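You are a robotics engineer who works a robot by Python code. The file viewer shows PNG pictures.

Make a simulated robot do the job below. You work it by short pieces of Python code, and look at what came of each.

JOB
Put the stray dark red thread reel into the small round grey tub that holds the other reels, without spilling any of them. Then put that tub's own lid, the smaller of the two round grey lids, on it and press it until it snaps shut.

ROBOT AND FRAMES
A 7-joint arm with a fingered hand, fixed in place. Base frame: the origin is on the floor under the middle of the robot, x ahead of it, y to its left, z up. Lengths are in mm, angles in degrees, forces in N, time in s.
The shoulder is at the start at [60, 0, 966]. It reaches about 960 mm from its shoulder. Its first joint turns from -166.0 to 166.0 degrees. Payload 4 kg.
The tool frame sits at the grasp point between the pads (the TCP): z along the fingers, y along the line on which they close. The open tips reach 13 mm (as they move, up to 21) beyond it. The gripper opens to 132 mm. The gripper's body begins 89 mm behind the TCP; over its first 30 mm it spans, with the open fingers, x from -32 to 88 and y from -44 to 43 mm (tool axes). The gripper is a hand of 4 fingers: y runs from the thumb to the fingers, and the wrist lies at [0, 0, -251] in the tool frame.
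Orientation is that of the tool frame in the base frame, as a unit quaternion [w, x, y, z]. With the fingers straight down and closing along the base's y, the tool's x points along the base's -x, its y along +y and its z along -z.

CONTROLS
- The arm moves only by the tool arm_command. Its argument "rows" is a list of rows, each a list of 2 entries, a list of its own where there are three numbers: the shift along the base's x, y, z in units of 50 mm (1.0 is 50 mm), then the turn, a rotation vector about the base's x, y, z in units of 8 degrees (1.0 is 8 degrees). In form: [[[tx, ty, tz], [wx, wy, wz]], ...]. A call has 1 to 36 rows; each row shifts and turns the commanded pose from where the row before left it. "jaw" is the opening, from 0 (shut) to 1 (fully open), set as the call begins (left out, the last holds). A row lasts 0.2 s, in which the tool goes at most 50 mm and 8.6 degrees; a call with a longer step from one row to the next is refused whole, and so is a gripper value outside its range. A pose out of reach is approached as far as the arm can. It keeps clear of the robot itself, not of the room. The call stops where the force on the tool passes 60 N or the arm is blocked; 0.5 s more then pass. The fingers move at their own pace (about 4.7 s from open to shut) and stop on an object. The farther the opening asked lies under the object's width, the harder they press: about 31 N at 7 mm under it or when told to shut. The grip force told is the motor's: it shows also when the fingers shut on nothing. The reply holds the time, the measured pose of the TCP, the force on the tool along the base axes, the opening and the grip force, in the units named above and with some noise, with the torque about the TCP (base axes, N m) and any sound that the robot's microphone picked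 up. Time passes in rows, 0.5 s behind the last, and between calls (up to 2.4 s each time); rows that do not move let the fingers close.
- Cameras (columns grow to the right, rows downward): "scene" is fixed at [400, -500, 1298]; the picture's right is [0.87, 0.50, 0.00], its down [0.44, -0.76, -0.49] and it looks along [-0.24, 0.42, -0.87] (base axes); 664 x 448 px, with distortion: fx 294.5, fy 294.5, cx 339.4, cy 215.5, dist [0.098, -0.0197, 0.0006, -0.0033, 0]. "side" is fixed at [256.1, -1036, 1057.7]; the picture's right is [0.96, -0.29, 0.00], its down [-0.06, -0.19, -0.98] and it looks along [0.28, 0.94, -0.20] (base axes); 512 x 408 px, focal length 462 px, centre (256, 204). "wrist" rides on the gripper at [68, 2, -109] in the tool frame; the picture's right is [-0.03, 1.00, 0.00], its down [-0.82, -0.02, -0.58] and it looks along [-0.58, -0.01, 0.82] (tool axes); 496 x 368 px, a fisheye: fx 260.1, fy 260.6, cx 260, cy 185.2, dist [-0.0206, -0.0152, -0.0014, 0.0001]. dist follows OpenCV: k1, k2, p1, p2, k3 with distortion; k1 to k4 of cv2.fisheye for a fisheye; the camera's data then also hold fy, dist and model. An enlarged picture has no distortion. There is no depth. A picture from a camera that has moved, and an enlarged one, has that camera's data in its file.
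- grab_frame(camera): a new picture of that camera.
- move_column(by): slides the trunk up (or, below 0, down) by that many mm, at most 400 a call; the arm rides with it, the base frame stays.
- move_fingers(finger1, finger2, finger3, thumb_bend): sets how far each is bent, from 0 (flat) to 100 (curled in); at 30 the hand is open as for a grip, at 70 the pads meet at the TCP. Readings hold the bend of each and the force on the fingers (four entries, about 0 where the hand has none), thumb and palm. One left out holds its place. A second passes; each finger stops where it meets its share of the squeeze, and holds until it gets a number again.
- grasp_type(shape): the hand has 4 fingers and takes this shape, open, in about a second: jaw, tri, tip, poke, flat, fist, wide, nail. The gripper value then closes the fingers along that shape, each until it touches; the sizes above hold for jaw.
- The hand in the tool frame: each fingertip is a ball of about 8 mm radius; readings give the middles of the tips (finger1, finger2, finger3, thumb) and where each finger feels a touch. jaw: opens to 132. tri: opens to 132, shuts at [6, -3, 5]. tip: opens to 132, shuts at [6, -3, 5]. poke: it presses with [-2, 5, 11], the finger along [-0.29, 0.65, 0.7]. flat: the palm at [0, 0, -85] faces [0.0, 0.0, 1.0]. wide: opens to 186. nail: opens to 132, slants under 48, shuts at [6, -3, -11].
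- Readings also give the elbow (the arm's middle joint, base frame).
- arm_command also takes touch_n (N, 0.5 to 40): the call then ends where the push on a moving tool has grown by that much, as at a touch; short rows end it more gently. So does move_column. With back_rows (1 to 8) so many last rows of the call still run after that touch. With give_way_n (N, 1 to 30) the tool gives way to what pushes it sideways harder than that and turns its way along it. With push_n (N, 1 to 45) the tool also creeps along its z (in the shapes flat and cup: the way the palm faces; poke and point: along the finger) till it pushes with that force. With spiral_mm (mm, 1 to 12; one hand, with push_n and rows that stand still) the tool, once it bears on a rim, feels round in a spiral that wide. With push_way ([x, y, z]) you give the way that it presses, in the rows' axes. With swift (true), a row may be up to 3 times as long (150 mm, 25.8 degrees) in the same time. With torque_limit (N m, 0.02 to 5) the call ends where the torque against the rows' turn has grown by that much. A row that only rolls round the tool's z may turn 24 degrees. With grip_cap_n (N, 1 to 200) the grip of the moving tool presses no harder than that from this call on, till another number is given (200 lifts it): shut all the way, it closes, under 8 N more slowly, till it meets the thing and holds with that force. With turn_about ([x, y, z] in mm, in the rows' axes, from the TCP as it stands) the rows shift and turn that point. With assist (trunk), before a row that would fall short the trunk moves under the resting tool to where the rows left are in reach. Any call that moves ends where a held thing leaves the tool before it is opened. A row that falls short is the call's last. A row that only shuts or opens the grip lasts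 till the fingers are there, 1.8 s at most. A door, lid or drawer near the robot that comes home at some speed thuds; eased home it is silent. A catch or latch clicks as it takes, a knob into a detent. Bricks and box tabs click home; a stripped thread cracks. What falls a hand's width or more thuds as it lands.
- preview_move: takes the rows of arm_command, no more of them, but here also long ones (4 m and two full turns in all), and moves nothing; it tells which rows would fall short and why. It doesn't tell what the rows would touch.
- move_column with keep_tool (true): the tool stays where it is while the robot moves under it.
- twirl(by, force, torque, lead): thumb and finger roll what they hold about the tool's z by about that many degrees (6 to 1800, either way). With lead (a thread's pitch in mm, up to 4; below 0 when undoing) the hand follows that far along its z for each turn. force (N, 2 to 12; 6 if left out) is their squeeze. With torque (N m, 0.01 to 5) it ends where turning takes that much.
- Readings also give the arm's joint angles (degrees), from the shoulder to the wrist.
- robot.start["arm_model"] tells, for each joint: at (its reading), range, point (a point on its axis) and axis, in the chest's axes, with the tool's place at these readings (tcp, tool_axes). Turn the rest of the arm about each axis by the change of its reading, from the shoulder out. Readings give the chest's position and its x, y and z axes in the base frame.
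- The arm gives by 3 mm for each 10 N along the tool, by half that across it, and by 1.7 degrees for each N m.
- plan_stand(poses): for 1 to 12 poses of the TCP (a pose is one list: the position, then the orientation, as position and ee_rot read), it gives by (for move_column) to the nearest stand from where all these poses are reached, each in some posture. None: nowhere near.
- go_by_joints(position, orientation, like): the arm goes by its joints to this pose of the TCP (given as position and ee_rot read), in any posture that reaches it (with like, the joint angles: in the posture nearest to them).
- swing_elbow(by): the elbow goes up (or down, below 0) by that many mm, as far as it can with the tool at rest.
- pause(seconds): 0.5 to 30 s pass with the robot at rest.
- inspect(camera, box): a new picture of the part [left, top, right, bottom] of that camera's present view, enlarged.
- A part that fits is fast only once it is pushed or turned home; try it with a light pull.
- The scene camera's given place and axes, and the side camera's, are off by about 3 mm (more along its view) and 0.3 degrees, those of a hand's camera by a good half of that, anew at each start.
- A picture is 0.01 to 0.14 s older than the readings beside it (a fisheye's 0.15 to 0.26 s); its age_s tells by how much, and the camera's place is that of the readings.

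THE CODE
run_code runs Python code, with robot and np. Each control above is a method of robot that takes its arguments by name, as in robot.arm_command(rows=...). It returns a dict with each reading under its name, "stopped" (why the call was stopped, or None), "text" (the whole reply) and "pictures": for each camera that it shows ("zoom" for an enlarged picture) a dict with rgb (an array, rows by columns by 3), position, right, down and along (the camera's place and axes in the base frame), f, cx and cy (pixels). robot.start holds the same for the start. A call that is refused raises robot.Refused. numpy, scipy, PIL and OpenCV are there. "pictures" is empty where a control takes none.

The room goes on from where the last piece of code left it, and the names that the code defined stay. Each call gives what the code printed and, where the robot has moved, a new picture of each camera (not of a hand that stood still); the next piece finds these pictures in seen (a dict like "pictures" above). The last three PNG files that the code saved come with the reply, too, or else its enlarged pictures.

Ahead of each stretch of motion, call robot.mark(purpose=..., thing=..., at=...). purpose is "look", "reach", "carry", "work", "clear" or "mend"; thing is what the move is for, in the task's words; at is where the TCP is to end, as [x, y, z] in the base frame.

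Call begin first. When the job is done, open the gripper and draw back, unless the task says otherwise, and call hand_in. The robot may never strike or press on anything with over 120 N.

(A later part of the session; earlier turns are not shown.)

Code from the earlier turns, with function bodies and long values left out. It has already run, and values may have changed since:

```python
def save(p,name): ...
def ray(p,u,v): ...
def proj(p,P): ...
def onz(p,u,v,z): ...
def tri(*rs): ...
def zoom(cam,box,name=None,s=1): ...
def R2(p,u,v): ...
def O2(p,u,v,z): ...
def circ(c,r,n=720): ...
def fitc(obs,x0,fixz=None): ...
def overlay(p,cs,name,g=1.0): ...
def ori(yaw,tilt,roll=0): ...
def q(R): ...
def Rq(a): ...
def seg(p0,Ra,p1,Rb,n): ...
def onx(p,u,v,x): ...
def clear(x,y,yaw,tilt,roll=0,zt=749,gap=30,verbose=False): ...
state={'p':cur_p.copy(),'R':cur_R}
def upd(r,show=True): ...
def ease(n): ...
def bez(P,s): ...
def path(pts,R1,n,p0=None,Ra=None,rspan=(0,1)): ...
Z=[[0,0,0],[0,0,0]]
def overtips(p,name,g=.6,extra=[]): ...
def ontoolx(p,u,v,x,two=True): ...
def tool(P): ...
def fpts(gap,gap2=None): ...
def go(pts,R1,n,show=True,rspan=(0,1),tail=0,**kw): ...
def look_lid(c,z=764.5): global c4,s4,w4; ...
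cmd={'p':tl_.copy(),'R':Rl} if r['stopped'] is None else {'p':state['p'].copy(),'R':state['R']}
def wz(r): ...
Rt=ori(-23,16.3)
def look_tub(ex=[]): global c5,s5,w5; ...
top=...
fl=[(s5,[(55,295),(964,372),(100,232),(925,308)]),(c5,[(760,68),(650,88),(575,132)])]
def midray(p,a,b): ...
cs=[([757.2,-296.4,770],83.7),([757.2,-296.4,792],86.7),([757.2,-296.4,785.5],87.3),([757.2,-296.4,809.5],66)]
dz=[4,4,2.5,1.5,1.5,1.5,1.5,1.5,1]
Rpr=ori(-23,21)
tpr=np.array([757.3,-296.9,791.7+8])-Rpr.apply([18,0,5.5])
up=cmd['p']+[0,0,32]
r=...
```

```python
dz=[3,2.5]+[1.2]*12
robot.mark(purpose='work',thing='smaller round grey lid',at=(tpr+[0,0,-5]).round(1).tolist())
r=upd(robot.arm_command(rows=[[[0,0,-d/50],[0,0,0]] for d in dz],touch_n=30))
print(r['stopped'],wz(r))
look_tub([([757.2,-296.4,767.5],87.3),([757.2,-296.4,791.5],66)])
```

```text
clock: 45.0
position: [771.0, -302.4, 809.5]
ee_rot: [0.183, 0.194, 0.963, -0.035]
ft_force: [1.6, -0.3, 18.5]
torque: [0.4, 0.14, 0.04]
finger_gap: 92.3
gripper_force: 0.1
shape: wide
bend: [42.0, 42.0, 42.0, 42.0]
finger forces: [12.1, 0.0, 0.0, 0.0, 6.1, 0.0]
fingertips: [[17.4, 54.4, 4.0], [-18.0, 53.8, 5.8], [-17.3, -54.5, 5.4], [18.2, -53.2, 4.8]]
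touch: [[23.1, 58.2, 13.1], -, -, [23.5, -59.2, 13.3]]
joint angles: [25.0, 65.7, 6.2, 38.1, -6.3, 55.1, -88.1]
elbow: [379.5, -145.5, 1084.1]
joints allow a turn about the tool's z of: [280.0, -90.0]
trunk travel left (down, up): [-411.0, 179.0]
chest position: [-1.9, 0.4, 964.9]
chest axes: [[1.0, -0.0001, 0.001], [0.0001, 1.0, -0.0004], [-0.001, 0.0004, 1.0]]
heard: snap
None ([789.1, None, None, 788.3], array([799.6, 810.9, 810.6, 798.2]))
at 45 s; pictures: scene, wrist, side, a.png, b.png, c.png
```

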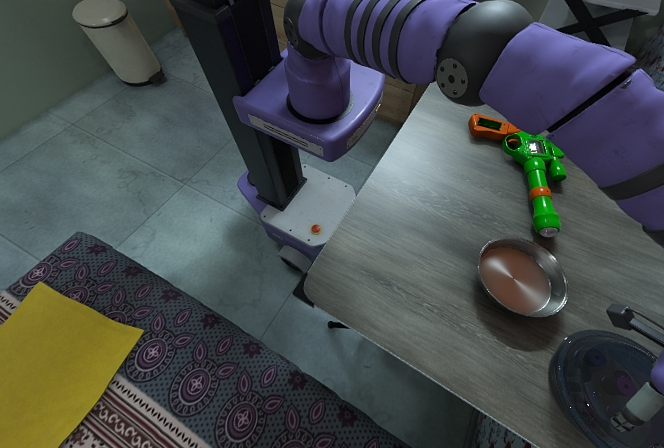

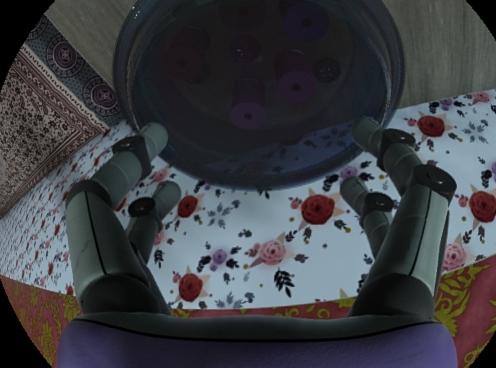

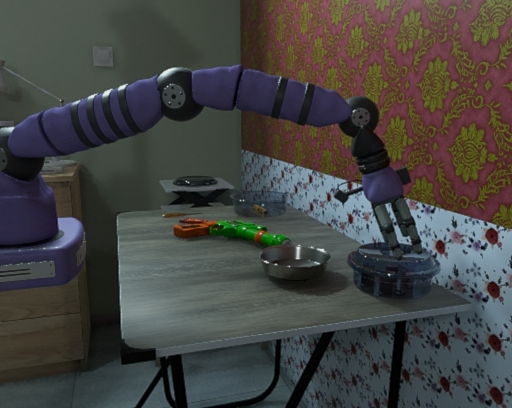

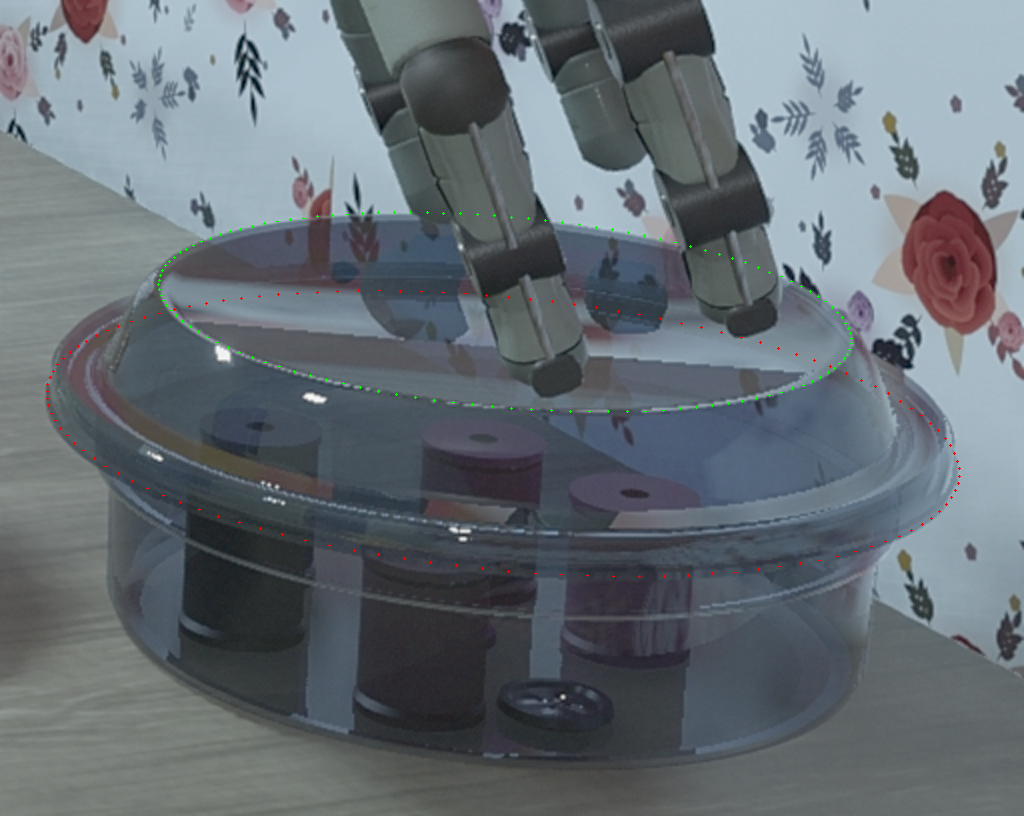

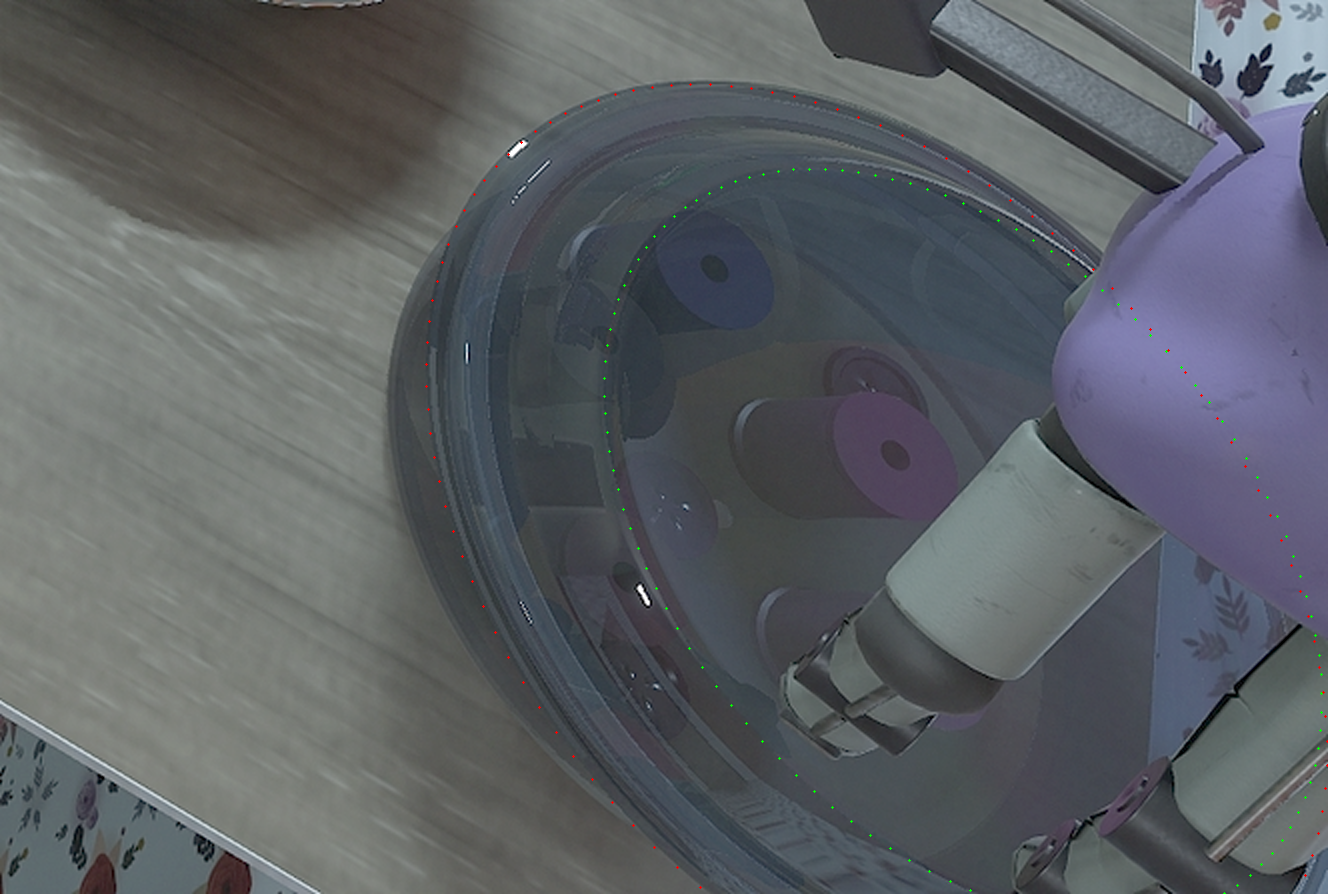

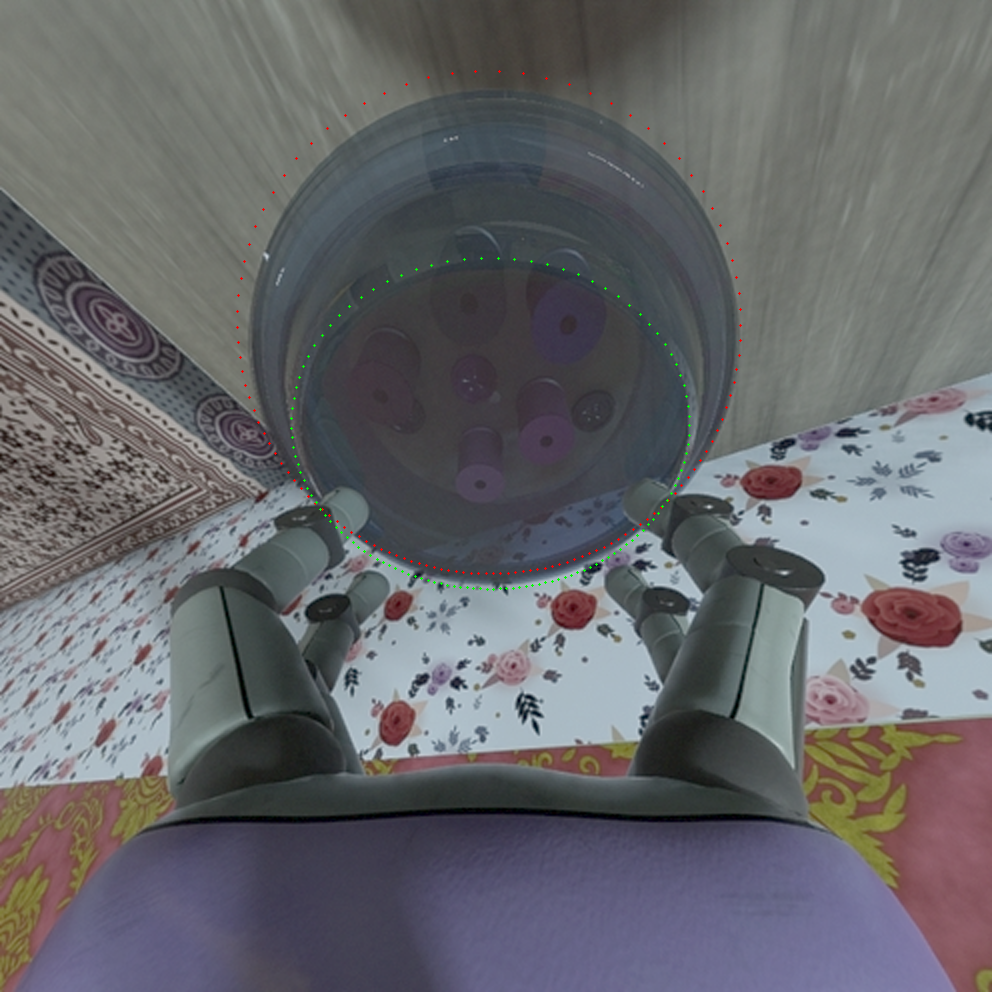

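```python
cmd['p']=cmd['p']+[0,0,-sum(dz)]
robot.mark(purpose='work',thing='smaller round grey lid',at=(state['p']+[0,0,-1]).round(1).tolist())
r=go([cmd['p']+[0,0,-7]],Rpr,3,touch_n=15)
s6=zoom('side',[342,220,448,304]);overlay(s6,[([757.2,-296.4,767.5],87.3),([757.2,-296.4,791.5],66)],'a.png',.6)
```

```text
clock: 45.9
position: [771.0, -302.0, 809.8]
ee_rot: [0.184, 0.194, 0.963, -0.033]
ft_force: [-1.8, -0.8, 28.9]
torque: [0.43, 0.35, 0.03]
finger_gap: 92.9
gripper_force: 0.1
shape: wide
bend: [42.0, 42.0, 42.0, 42.0]
finger forces: [16.8, 0.1, 0.2, 0.1, 12.0, 0.0]
fingertips: [[18.3, 53.3, 4.7], [-18.0, 53.8, 5.8], [-17.3, -54.5, 5.4], [18.2, -53.2, 4.8]]
touch: [[23.7, 57.2, 15.1], -, -, [22.5, -60.5, 13.2]]
joint angles: [25.1, 65.8, 6.3, 38.0, -6.3, 55.0, -88.2]
elbow: [379.1, -148.5, 1085.3]
joints allow a turn about the tool's z of: [280.0, -90.0]
trunk travel left (down, up): [-411.0, 179.0]
chest position: [-2.3, 0.8, 966.2]
chest axes: [[1.0, -0.0001, 0.002], [0.0001, 1.0, -0.0007], [-0.002, 0.0007, 1.0]]
stopped None err [ 0.   0.7 19.4] [ 0.2 -0.7  0.3]
at 46 s; pictures: scene, wrist, side, a.png
```

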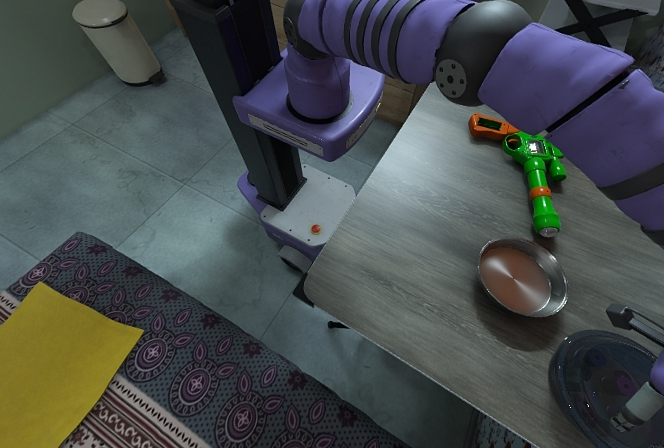

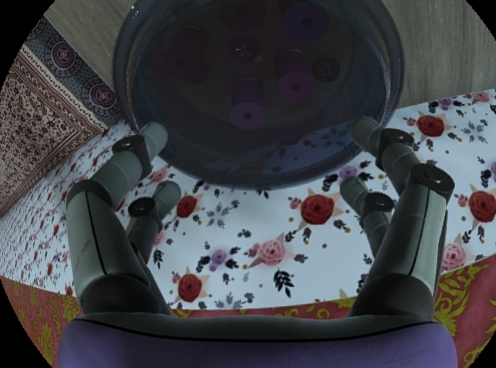

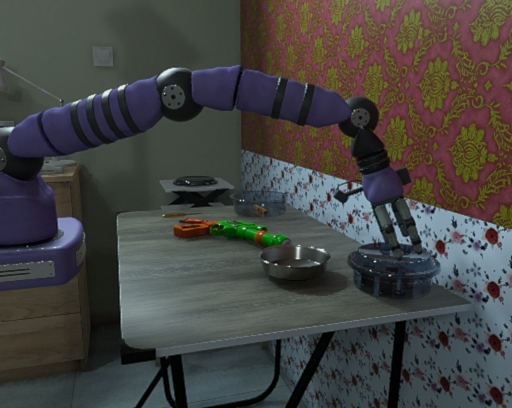

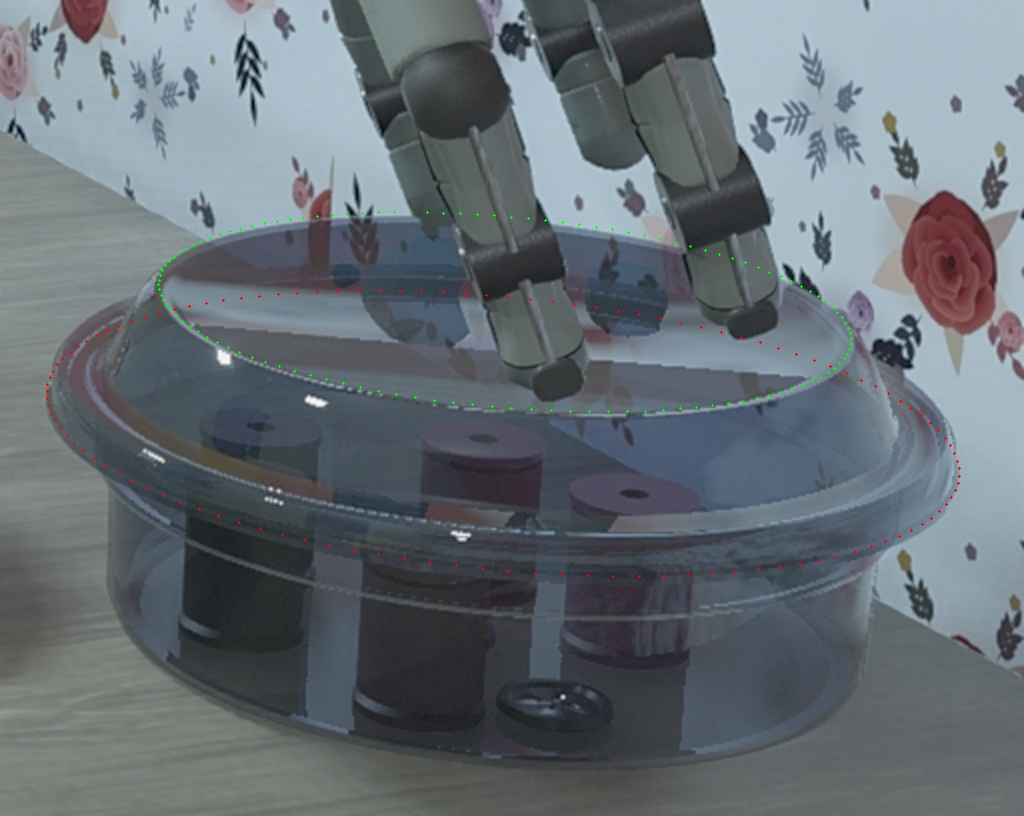

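```python
robot.mark(purpose='clear',thing='smaller round grey lid',at=(tpr+[0,0,7]).round(1).tolist())
r=go([tpr+[0,0,7]],Rpr,4,show=False);print(r['ft_force'],r['finger forces'],r.get('heard'))
s7=zoom('side',[342,220,448,304]);overlay(s7,[([757.2,-296.4,767.5],87.3),([757.2,-296.4,791.5],66)],'a.png',.6)
assert max(r['finger forces'])<0.6
gp=np.array([760.8,-296.7,759.3])
robot.mark(purpose='reach',thing='smaller round grey lid',at=gp.tolist())
mid=gp+[1,0,54]
rows=seg(cmd['p'],Rpr,mid,Rt,8)+path([gp],Rt,8,mid,Rt)
rows=[[list(map(float,a)),list(map(float,b))] for a,b in rows]
r=upd(robot.arm_command(rows=rows,jaw=1.0));cmd={'p':gp.copy(),'R':Rt}
s8=zoom('side',[342,220,448,304]);overlay(s8,[([757.2,-296.4,767.5],87.3),([757.2,-296.4,791.5],66)],'b.png',.6)
```

```text
stopped None err [-0.9  1.9  0.1] [-0.2  0.1  0.2]
[-0.2, 0.4, 0.3] [0.0, 0.1, 0.0, 0.0, 0.1, 0.1] None
clock: 50.7
position: [760.6, -294.8, 758.9]
ee_rot: [0.14, 0.195, 0.97, -0.029]
ft_force: [0.3, -0.7, -0.2]
torque: [-0.02, 0.0, 0.01]
finger_gap: 185.9
gripper_force: 0.1
shape: wide
bend: [2.0, 2.0, 2.0, 0.0]
finger forces: [0.0, 0.1, 0.0, 0.1, 0.0, 0.0]
fingertips: [[17.5, 102.0, -13.5], [-18.3, 102.2, -13.6], [-17.5, -102.1, -13.5], [18.9, -100.8, -14.4]]
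joint angles: [24.6, 70.9, 6.1, 34.6, -6.5, 58.2, -88.0]
elbow: [389.6, -145.8, 1051.2]
joints allow a turn about the tool's z of: [270.0, -90.0]
trunk travel left (down, up): [-411.0, 179.0]
chest position: [0.0, 0.2, 965.4]
chest axes: [[1.0, -0.0001, -0.0004], [0.0001, 1.0, 0.0001], [0.0004, -0.0001, 1.0]]
at 51 s; pictures: scene, wrist, side, a.png, b.png
```

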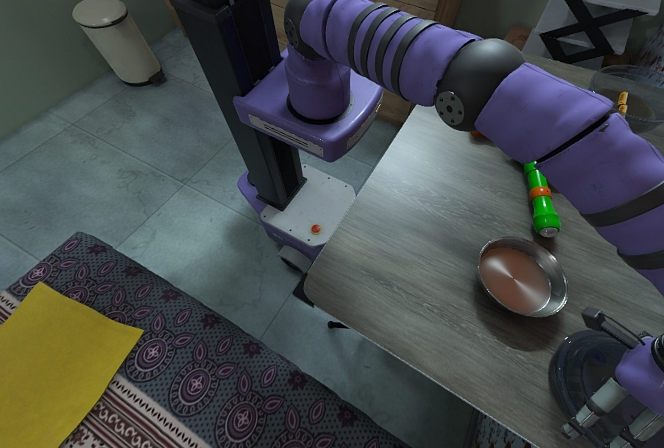

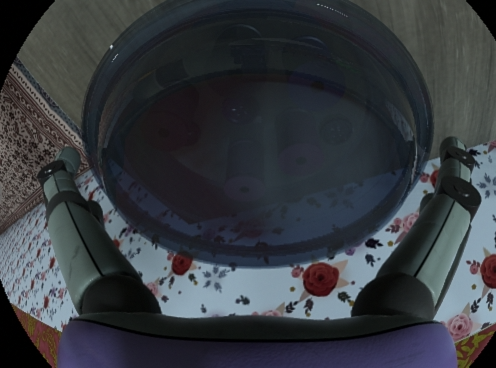

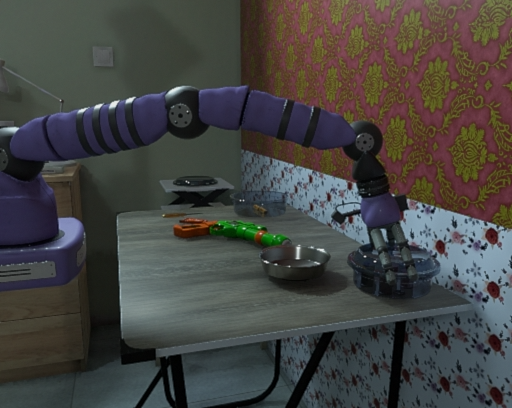

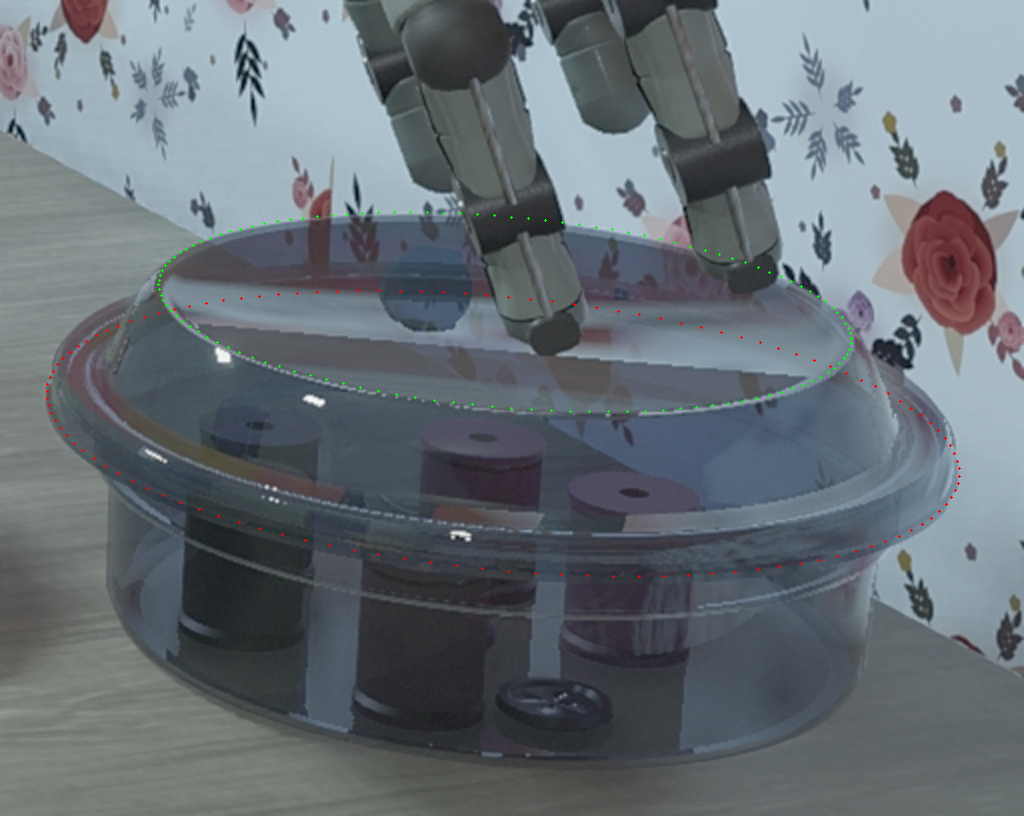

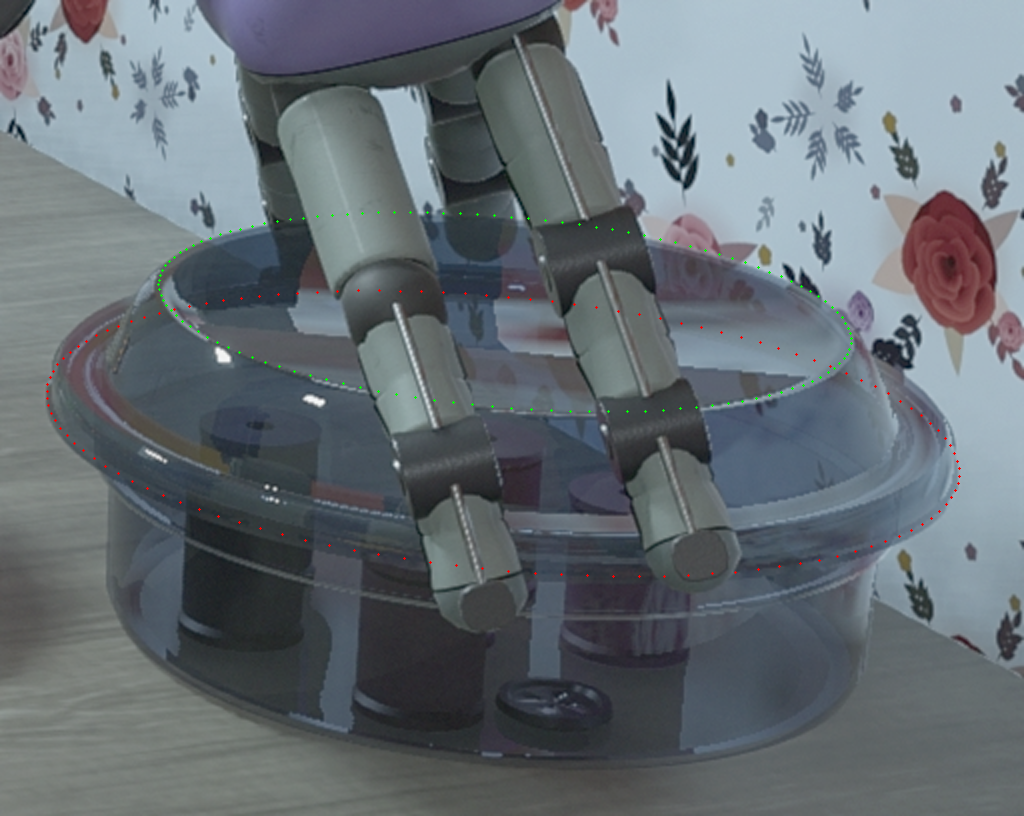

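```python
robot.mark(purpose='work',thing='smaller round grey lid',at=(gp+[0,0,5]).tolist())
r=upd(robot.arm_command(rows=[Z,Z,Z],jaw=158/186,grip_cap_n=4),False);print(r['finger forces'],wz(r),r['ft_force'])
r=go([gp+[0,0,5]],Rt,3)
s9=zoom('side',[342,220,448,304]);overlay(s9,[([757.2,-296.4,767.5],87.3),([757.2,-296.4,791.5],66),([757.2,-296.4,723.4],72)],'b.png',.6)
```

```text
[4.4, 2.3, 2.7, 0.0, 4.1, 0.0] ([772.5, 771.1, 771.3, 771.3], array([761.1, 770.9, 770.9, 761.3])) [0.0, 0.6, 1.4]
clock: 53.7
position: [760.7, -294.6, 763.9]
ee_rot: [0.141, 0.196, 0.97, -0.028]
ft_force: [0.6, 0.6, -1.1]
torque: [-0.05, -0.01, 0.0]
finger_gap: 168.9
gripper_force: 3.8
shape: wide
bend: [12.0, 14.0, 13.0, 2.0]
finger forces: [4.7, 1.8, 2.4, 0.0, 4.2, 0.1]
fingertips: [[17.9, 92.8, -7.2], [-18.1, 91.0, -6.5], [-18.4, -92.5, -7.8], [19.3, -93.3, -7.9]]
touch: [[17.8, 82.7, -17.8], [-15.2, 85.1, -6.6], [-16.7, -86.8, -6.3], [18.5, -85.7, -18.3]]
joint angles: [24.6, 70.3, 6.1, 34.9, -6.5, 58.5, -88.0]
elbow: [387.0, -145.0, 1053.4]
joints allow a turn about the tool's z of: [270.0, -90.0]
trunk travel left (down, up): [-411.0, 179.0]
chest position: [0.0, 0.2, 965.4]
chest axes: [[1.0, -0.0001, -0.0003], [0.0001, 1.0, 0.0001], [0.0003, -0.0001, 1.0]]
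stopped None err [-0.1  2.1 -0.4] [-0.  -0.2  0.2]
at 54 s; pictures: scene, wrist, side, b.png
```

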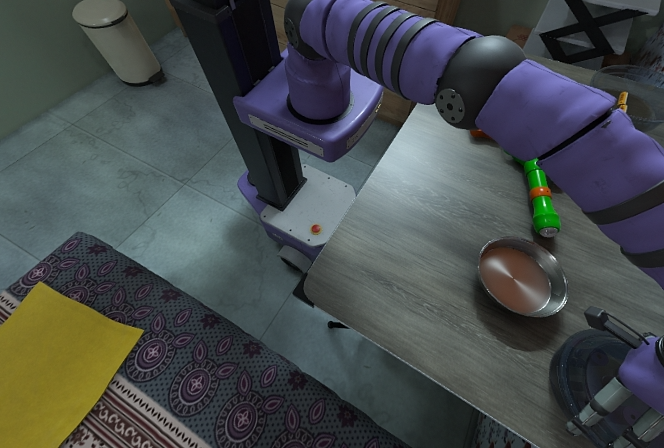

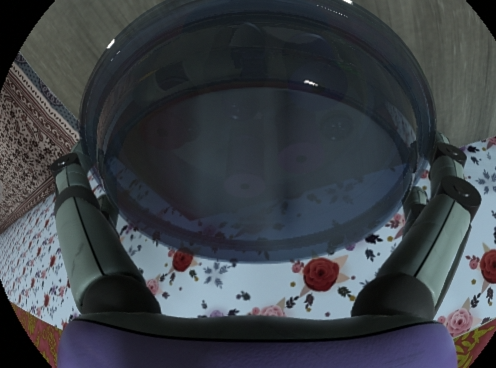

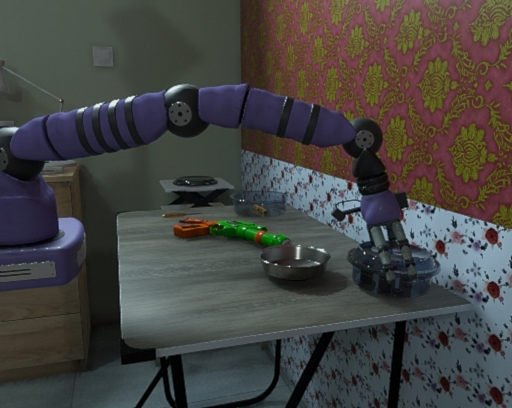

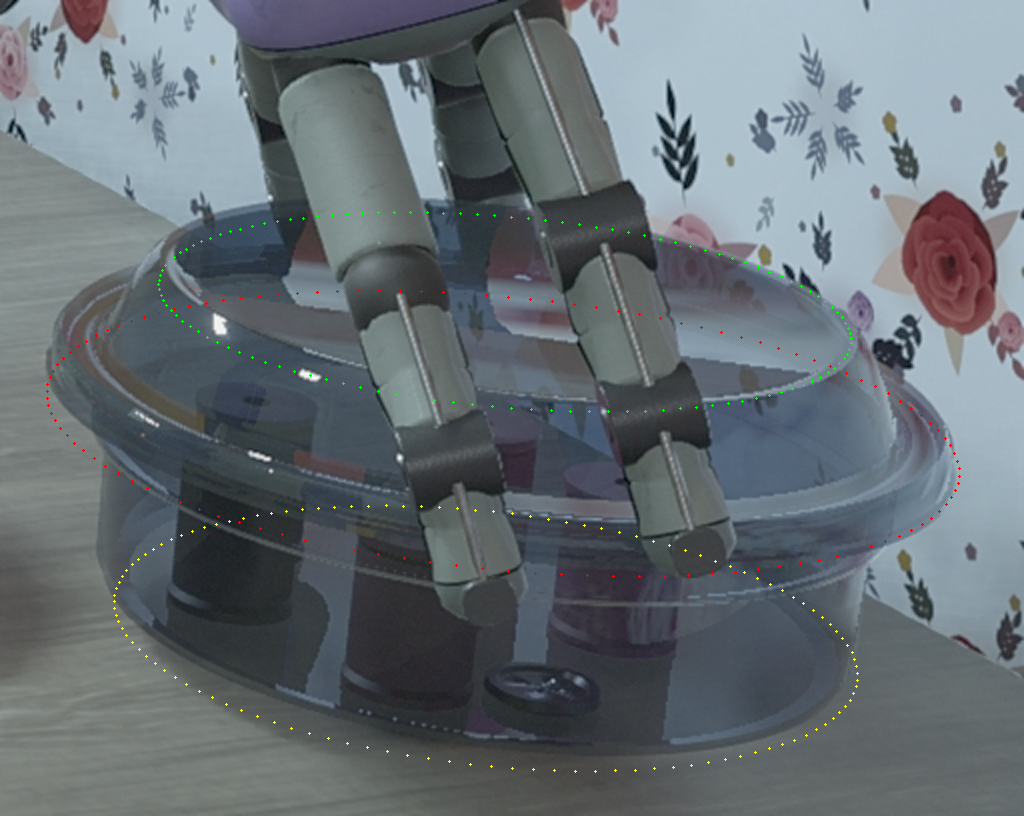

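```python
robot.mark(purpose='work',thing='smaller round grey lid',at=gp.tolist())
r=go([gp+[0,0,0.3]],Rt,4,show=False);print(r['ft_force'],r['finger forces'],r.get('heard'))
end=np.array([660.,-285.,905.])
robot.mark(purpose='clear',thing='smaller round grey lid',at=end.tolist())
rows=[Z,Z,Z]+path([cmd['p']+[0,0,70],cmd['p']+[-5,2,120],end],Rt,10,cmd['p'],Rt)
print(state['P'].round(0).tolist())
r=upd(robot.arm_command(rows=rows,jaw=1.0));cmd['p']=end
s10=zoom('side',[342,220,448,304]);overlay(s10,[([757.2,-296.4,767.5],87.3),([757.2,-296.4,791.5],66)],'a.png',.6)
c10=zoom('scene',[520,320,664,448]);overlay(c10,[],'b.png',.6)
c11=zoom('scene',[450,222,600,332]);overlay(c11,[],'c.png',.7)
```

```text
stopped None err [1.  1.  1.1] [-0.2 -0.3  0.1]
[-0.2, -1.0, 3.0] [4.1, 1.7, 2.9, 0.1, 4.4, 0.0] None
[[761.0, -297.0, 760.0], [761.0, -297.0, 764.0], [761.0, -297.0, 778.0], [759.0, -296.0, 800.0], [755.0, -296.0, 827.0], [743.0, -294.0, 855.0], [722.0, -292.0, 877.0], [698.0, -289.0, 891.0], [678.0, -287.0, 900.0], [665.0, -285.0, 904.0], [660.0, -285.0, 905.0]]
clock: 59.2
position: [660.0, -282.8, 904.7]
ee_rot: [0.141, 0.195, 0.97, -0.028]
ft_force: [-0.4, -0.5, 0.5]
torque: [-0.02, 0.04, -0.02]
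finger_gap: 185.3
gripper_force: 0.1
shape: wide
bend: [1.0, 2.0, 2.0, 0.0]
finger forces: [0.0, 0.0, 0.0, 0.1, 0.1, 0.0]
fingertips: [[18.4, 103.4, -13.3], [-17.7, 102.3, -12.0], [-17.9, -102.5, -12.5], [19.5, -100.6, -14.3]]
joint angles: [29.8, 40.5, 7.6, 69.6, -5.3, 53.6, -89.5]
elbow: [294.2, -126.5, 1223.0]
joints allow a turn about the tool's z of: [290.0, -100.0]
trunk travel left (down, up): [-411.0, 179.0]
chest position: [-0.1, 0.3, 965.4]
chest axes: [[1.0, -0.0001, -0.0002], [0.0001, 1.0, 0.0], [0.0002, 0.0, 1.0]]
at 59 s; pictures: scene, wrist, side, a.png, b.png, c.png
```

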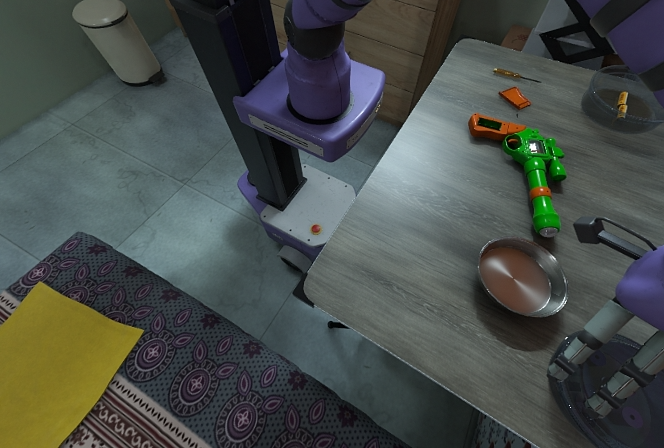

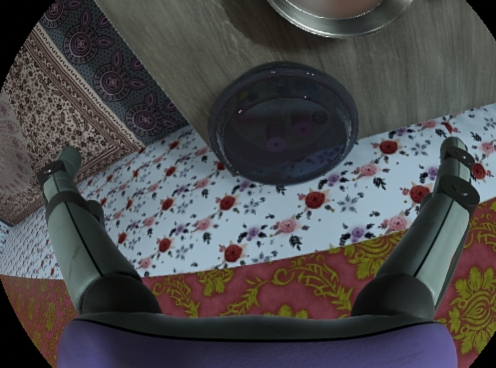

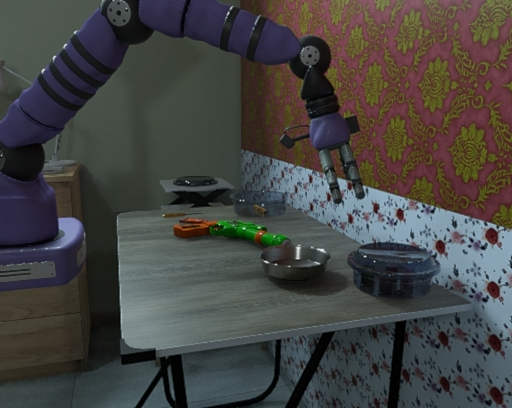

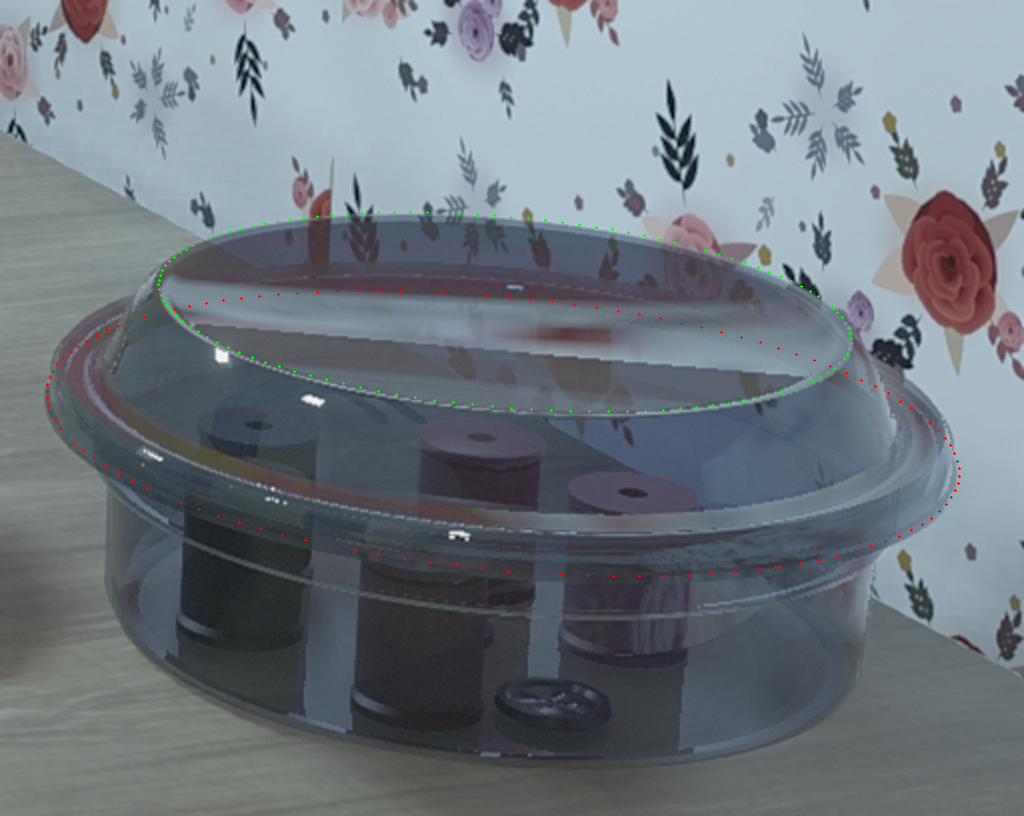

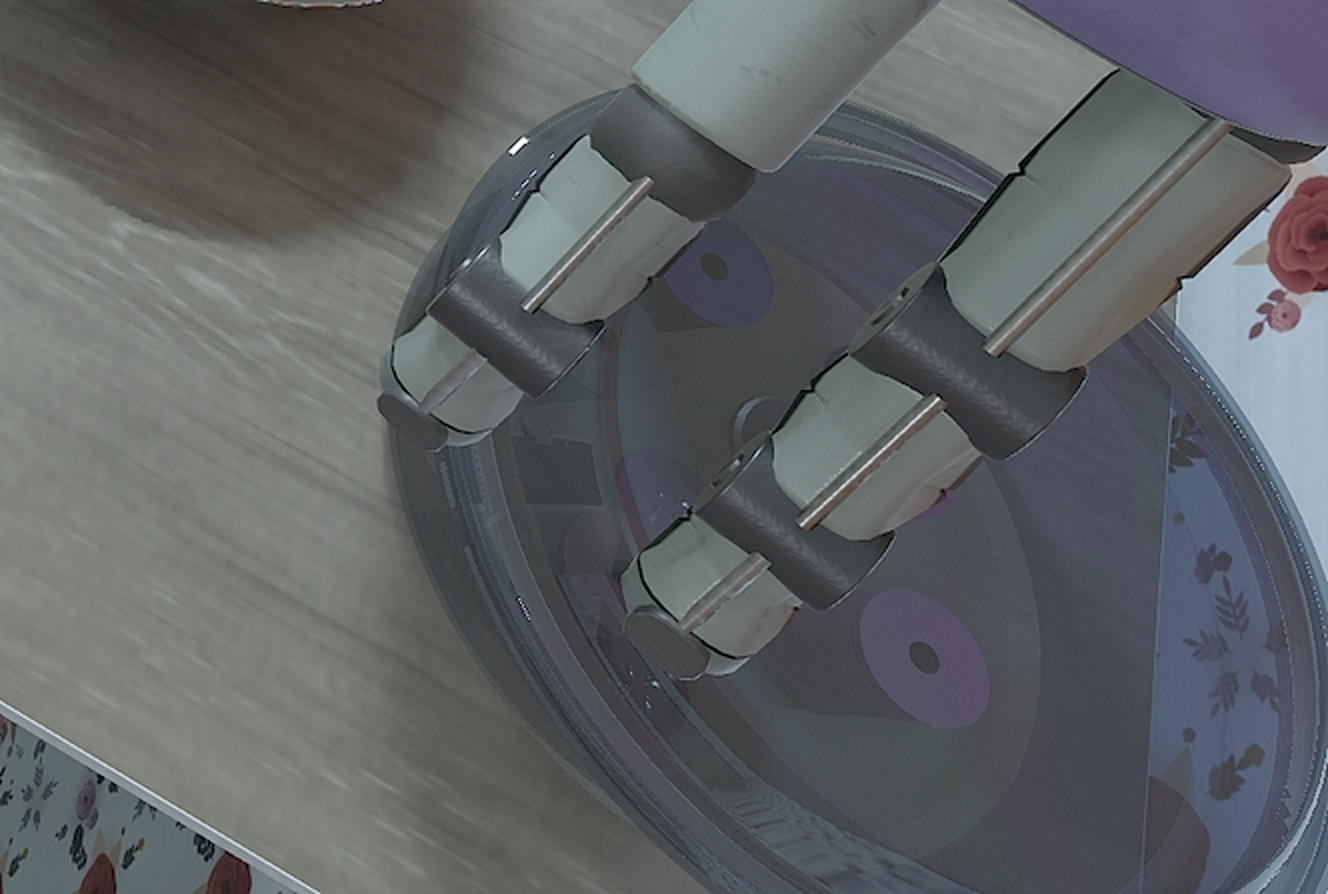

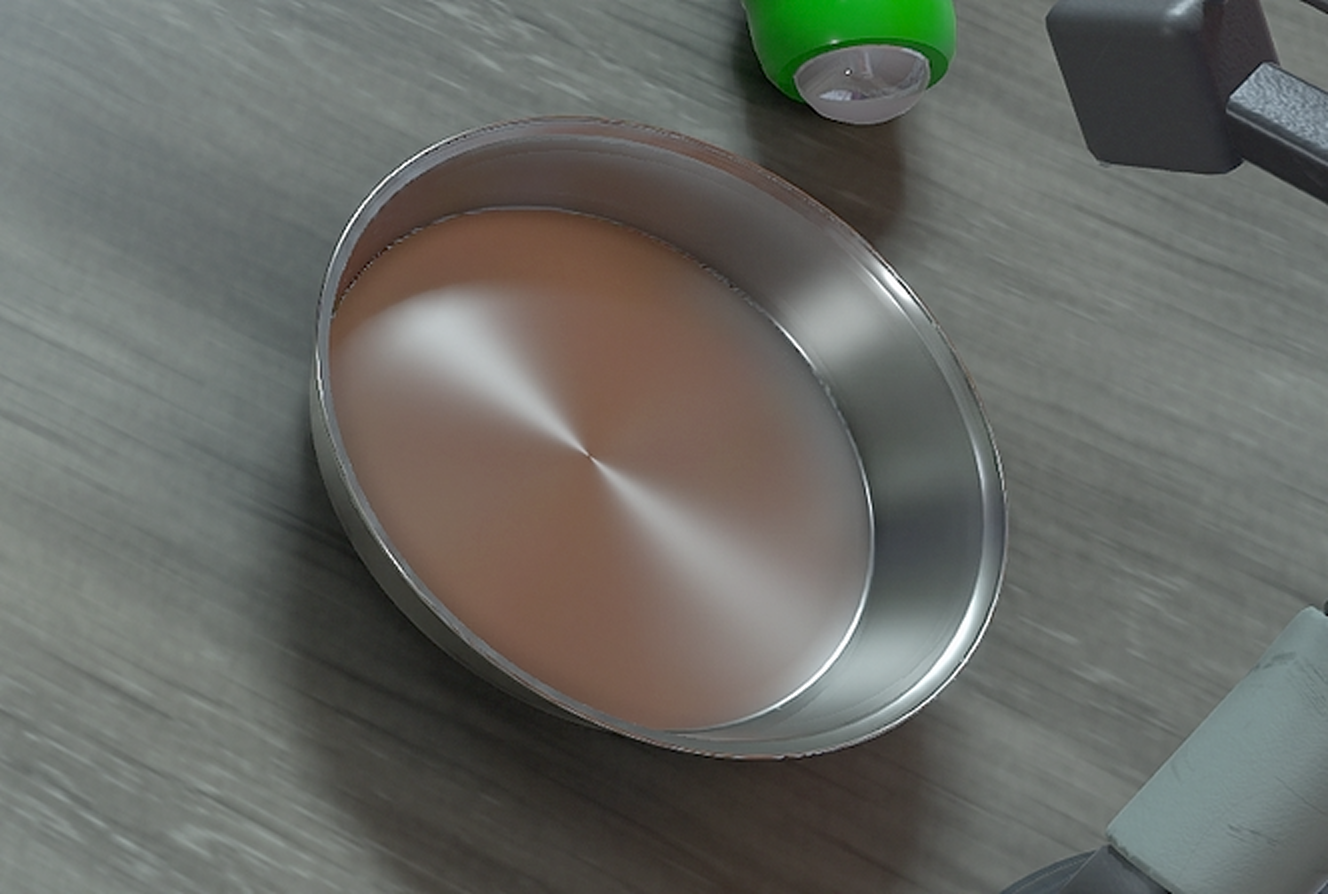

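Request:
hand_in()

```text
Handed in.
```

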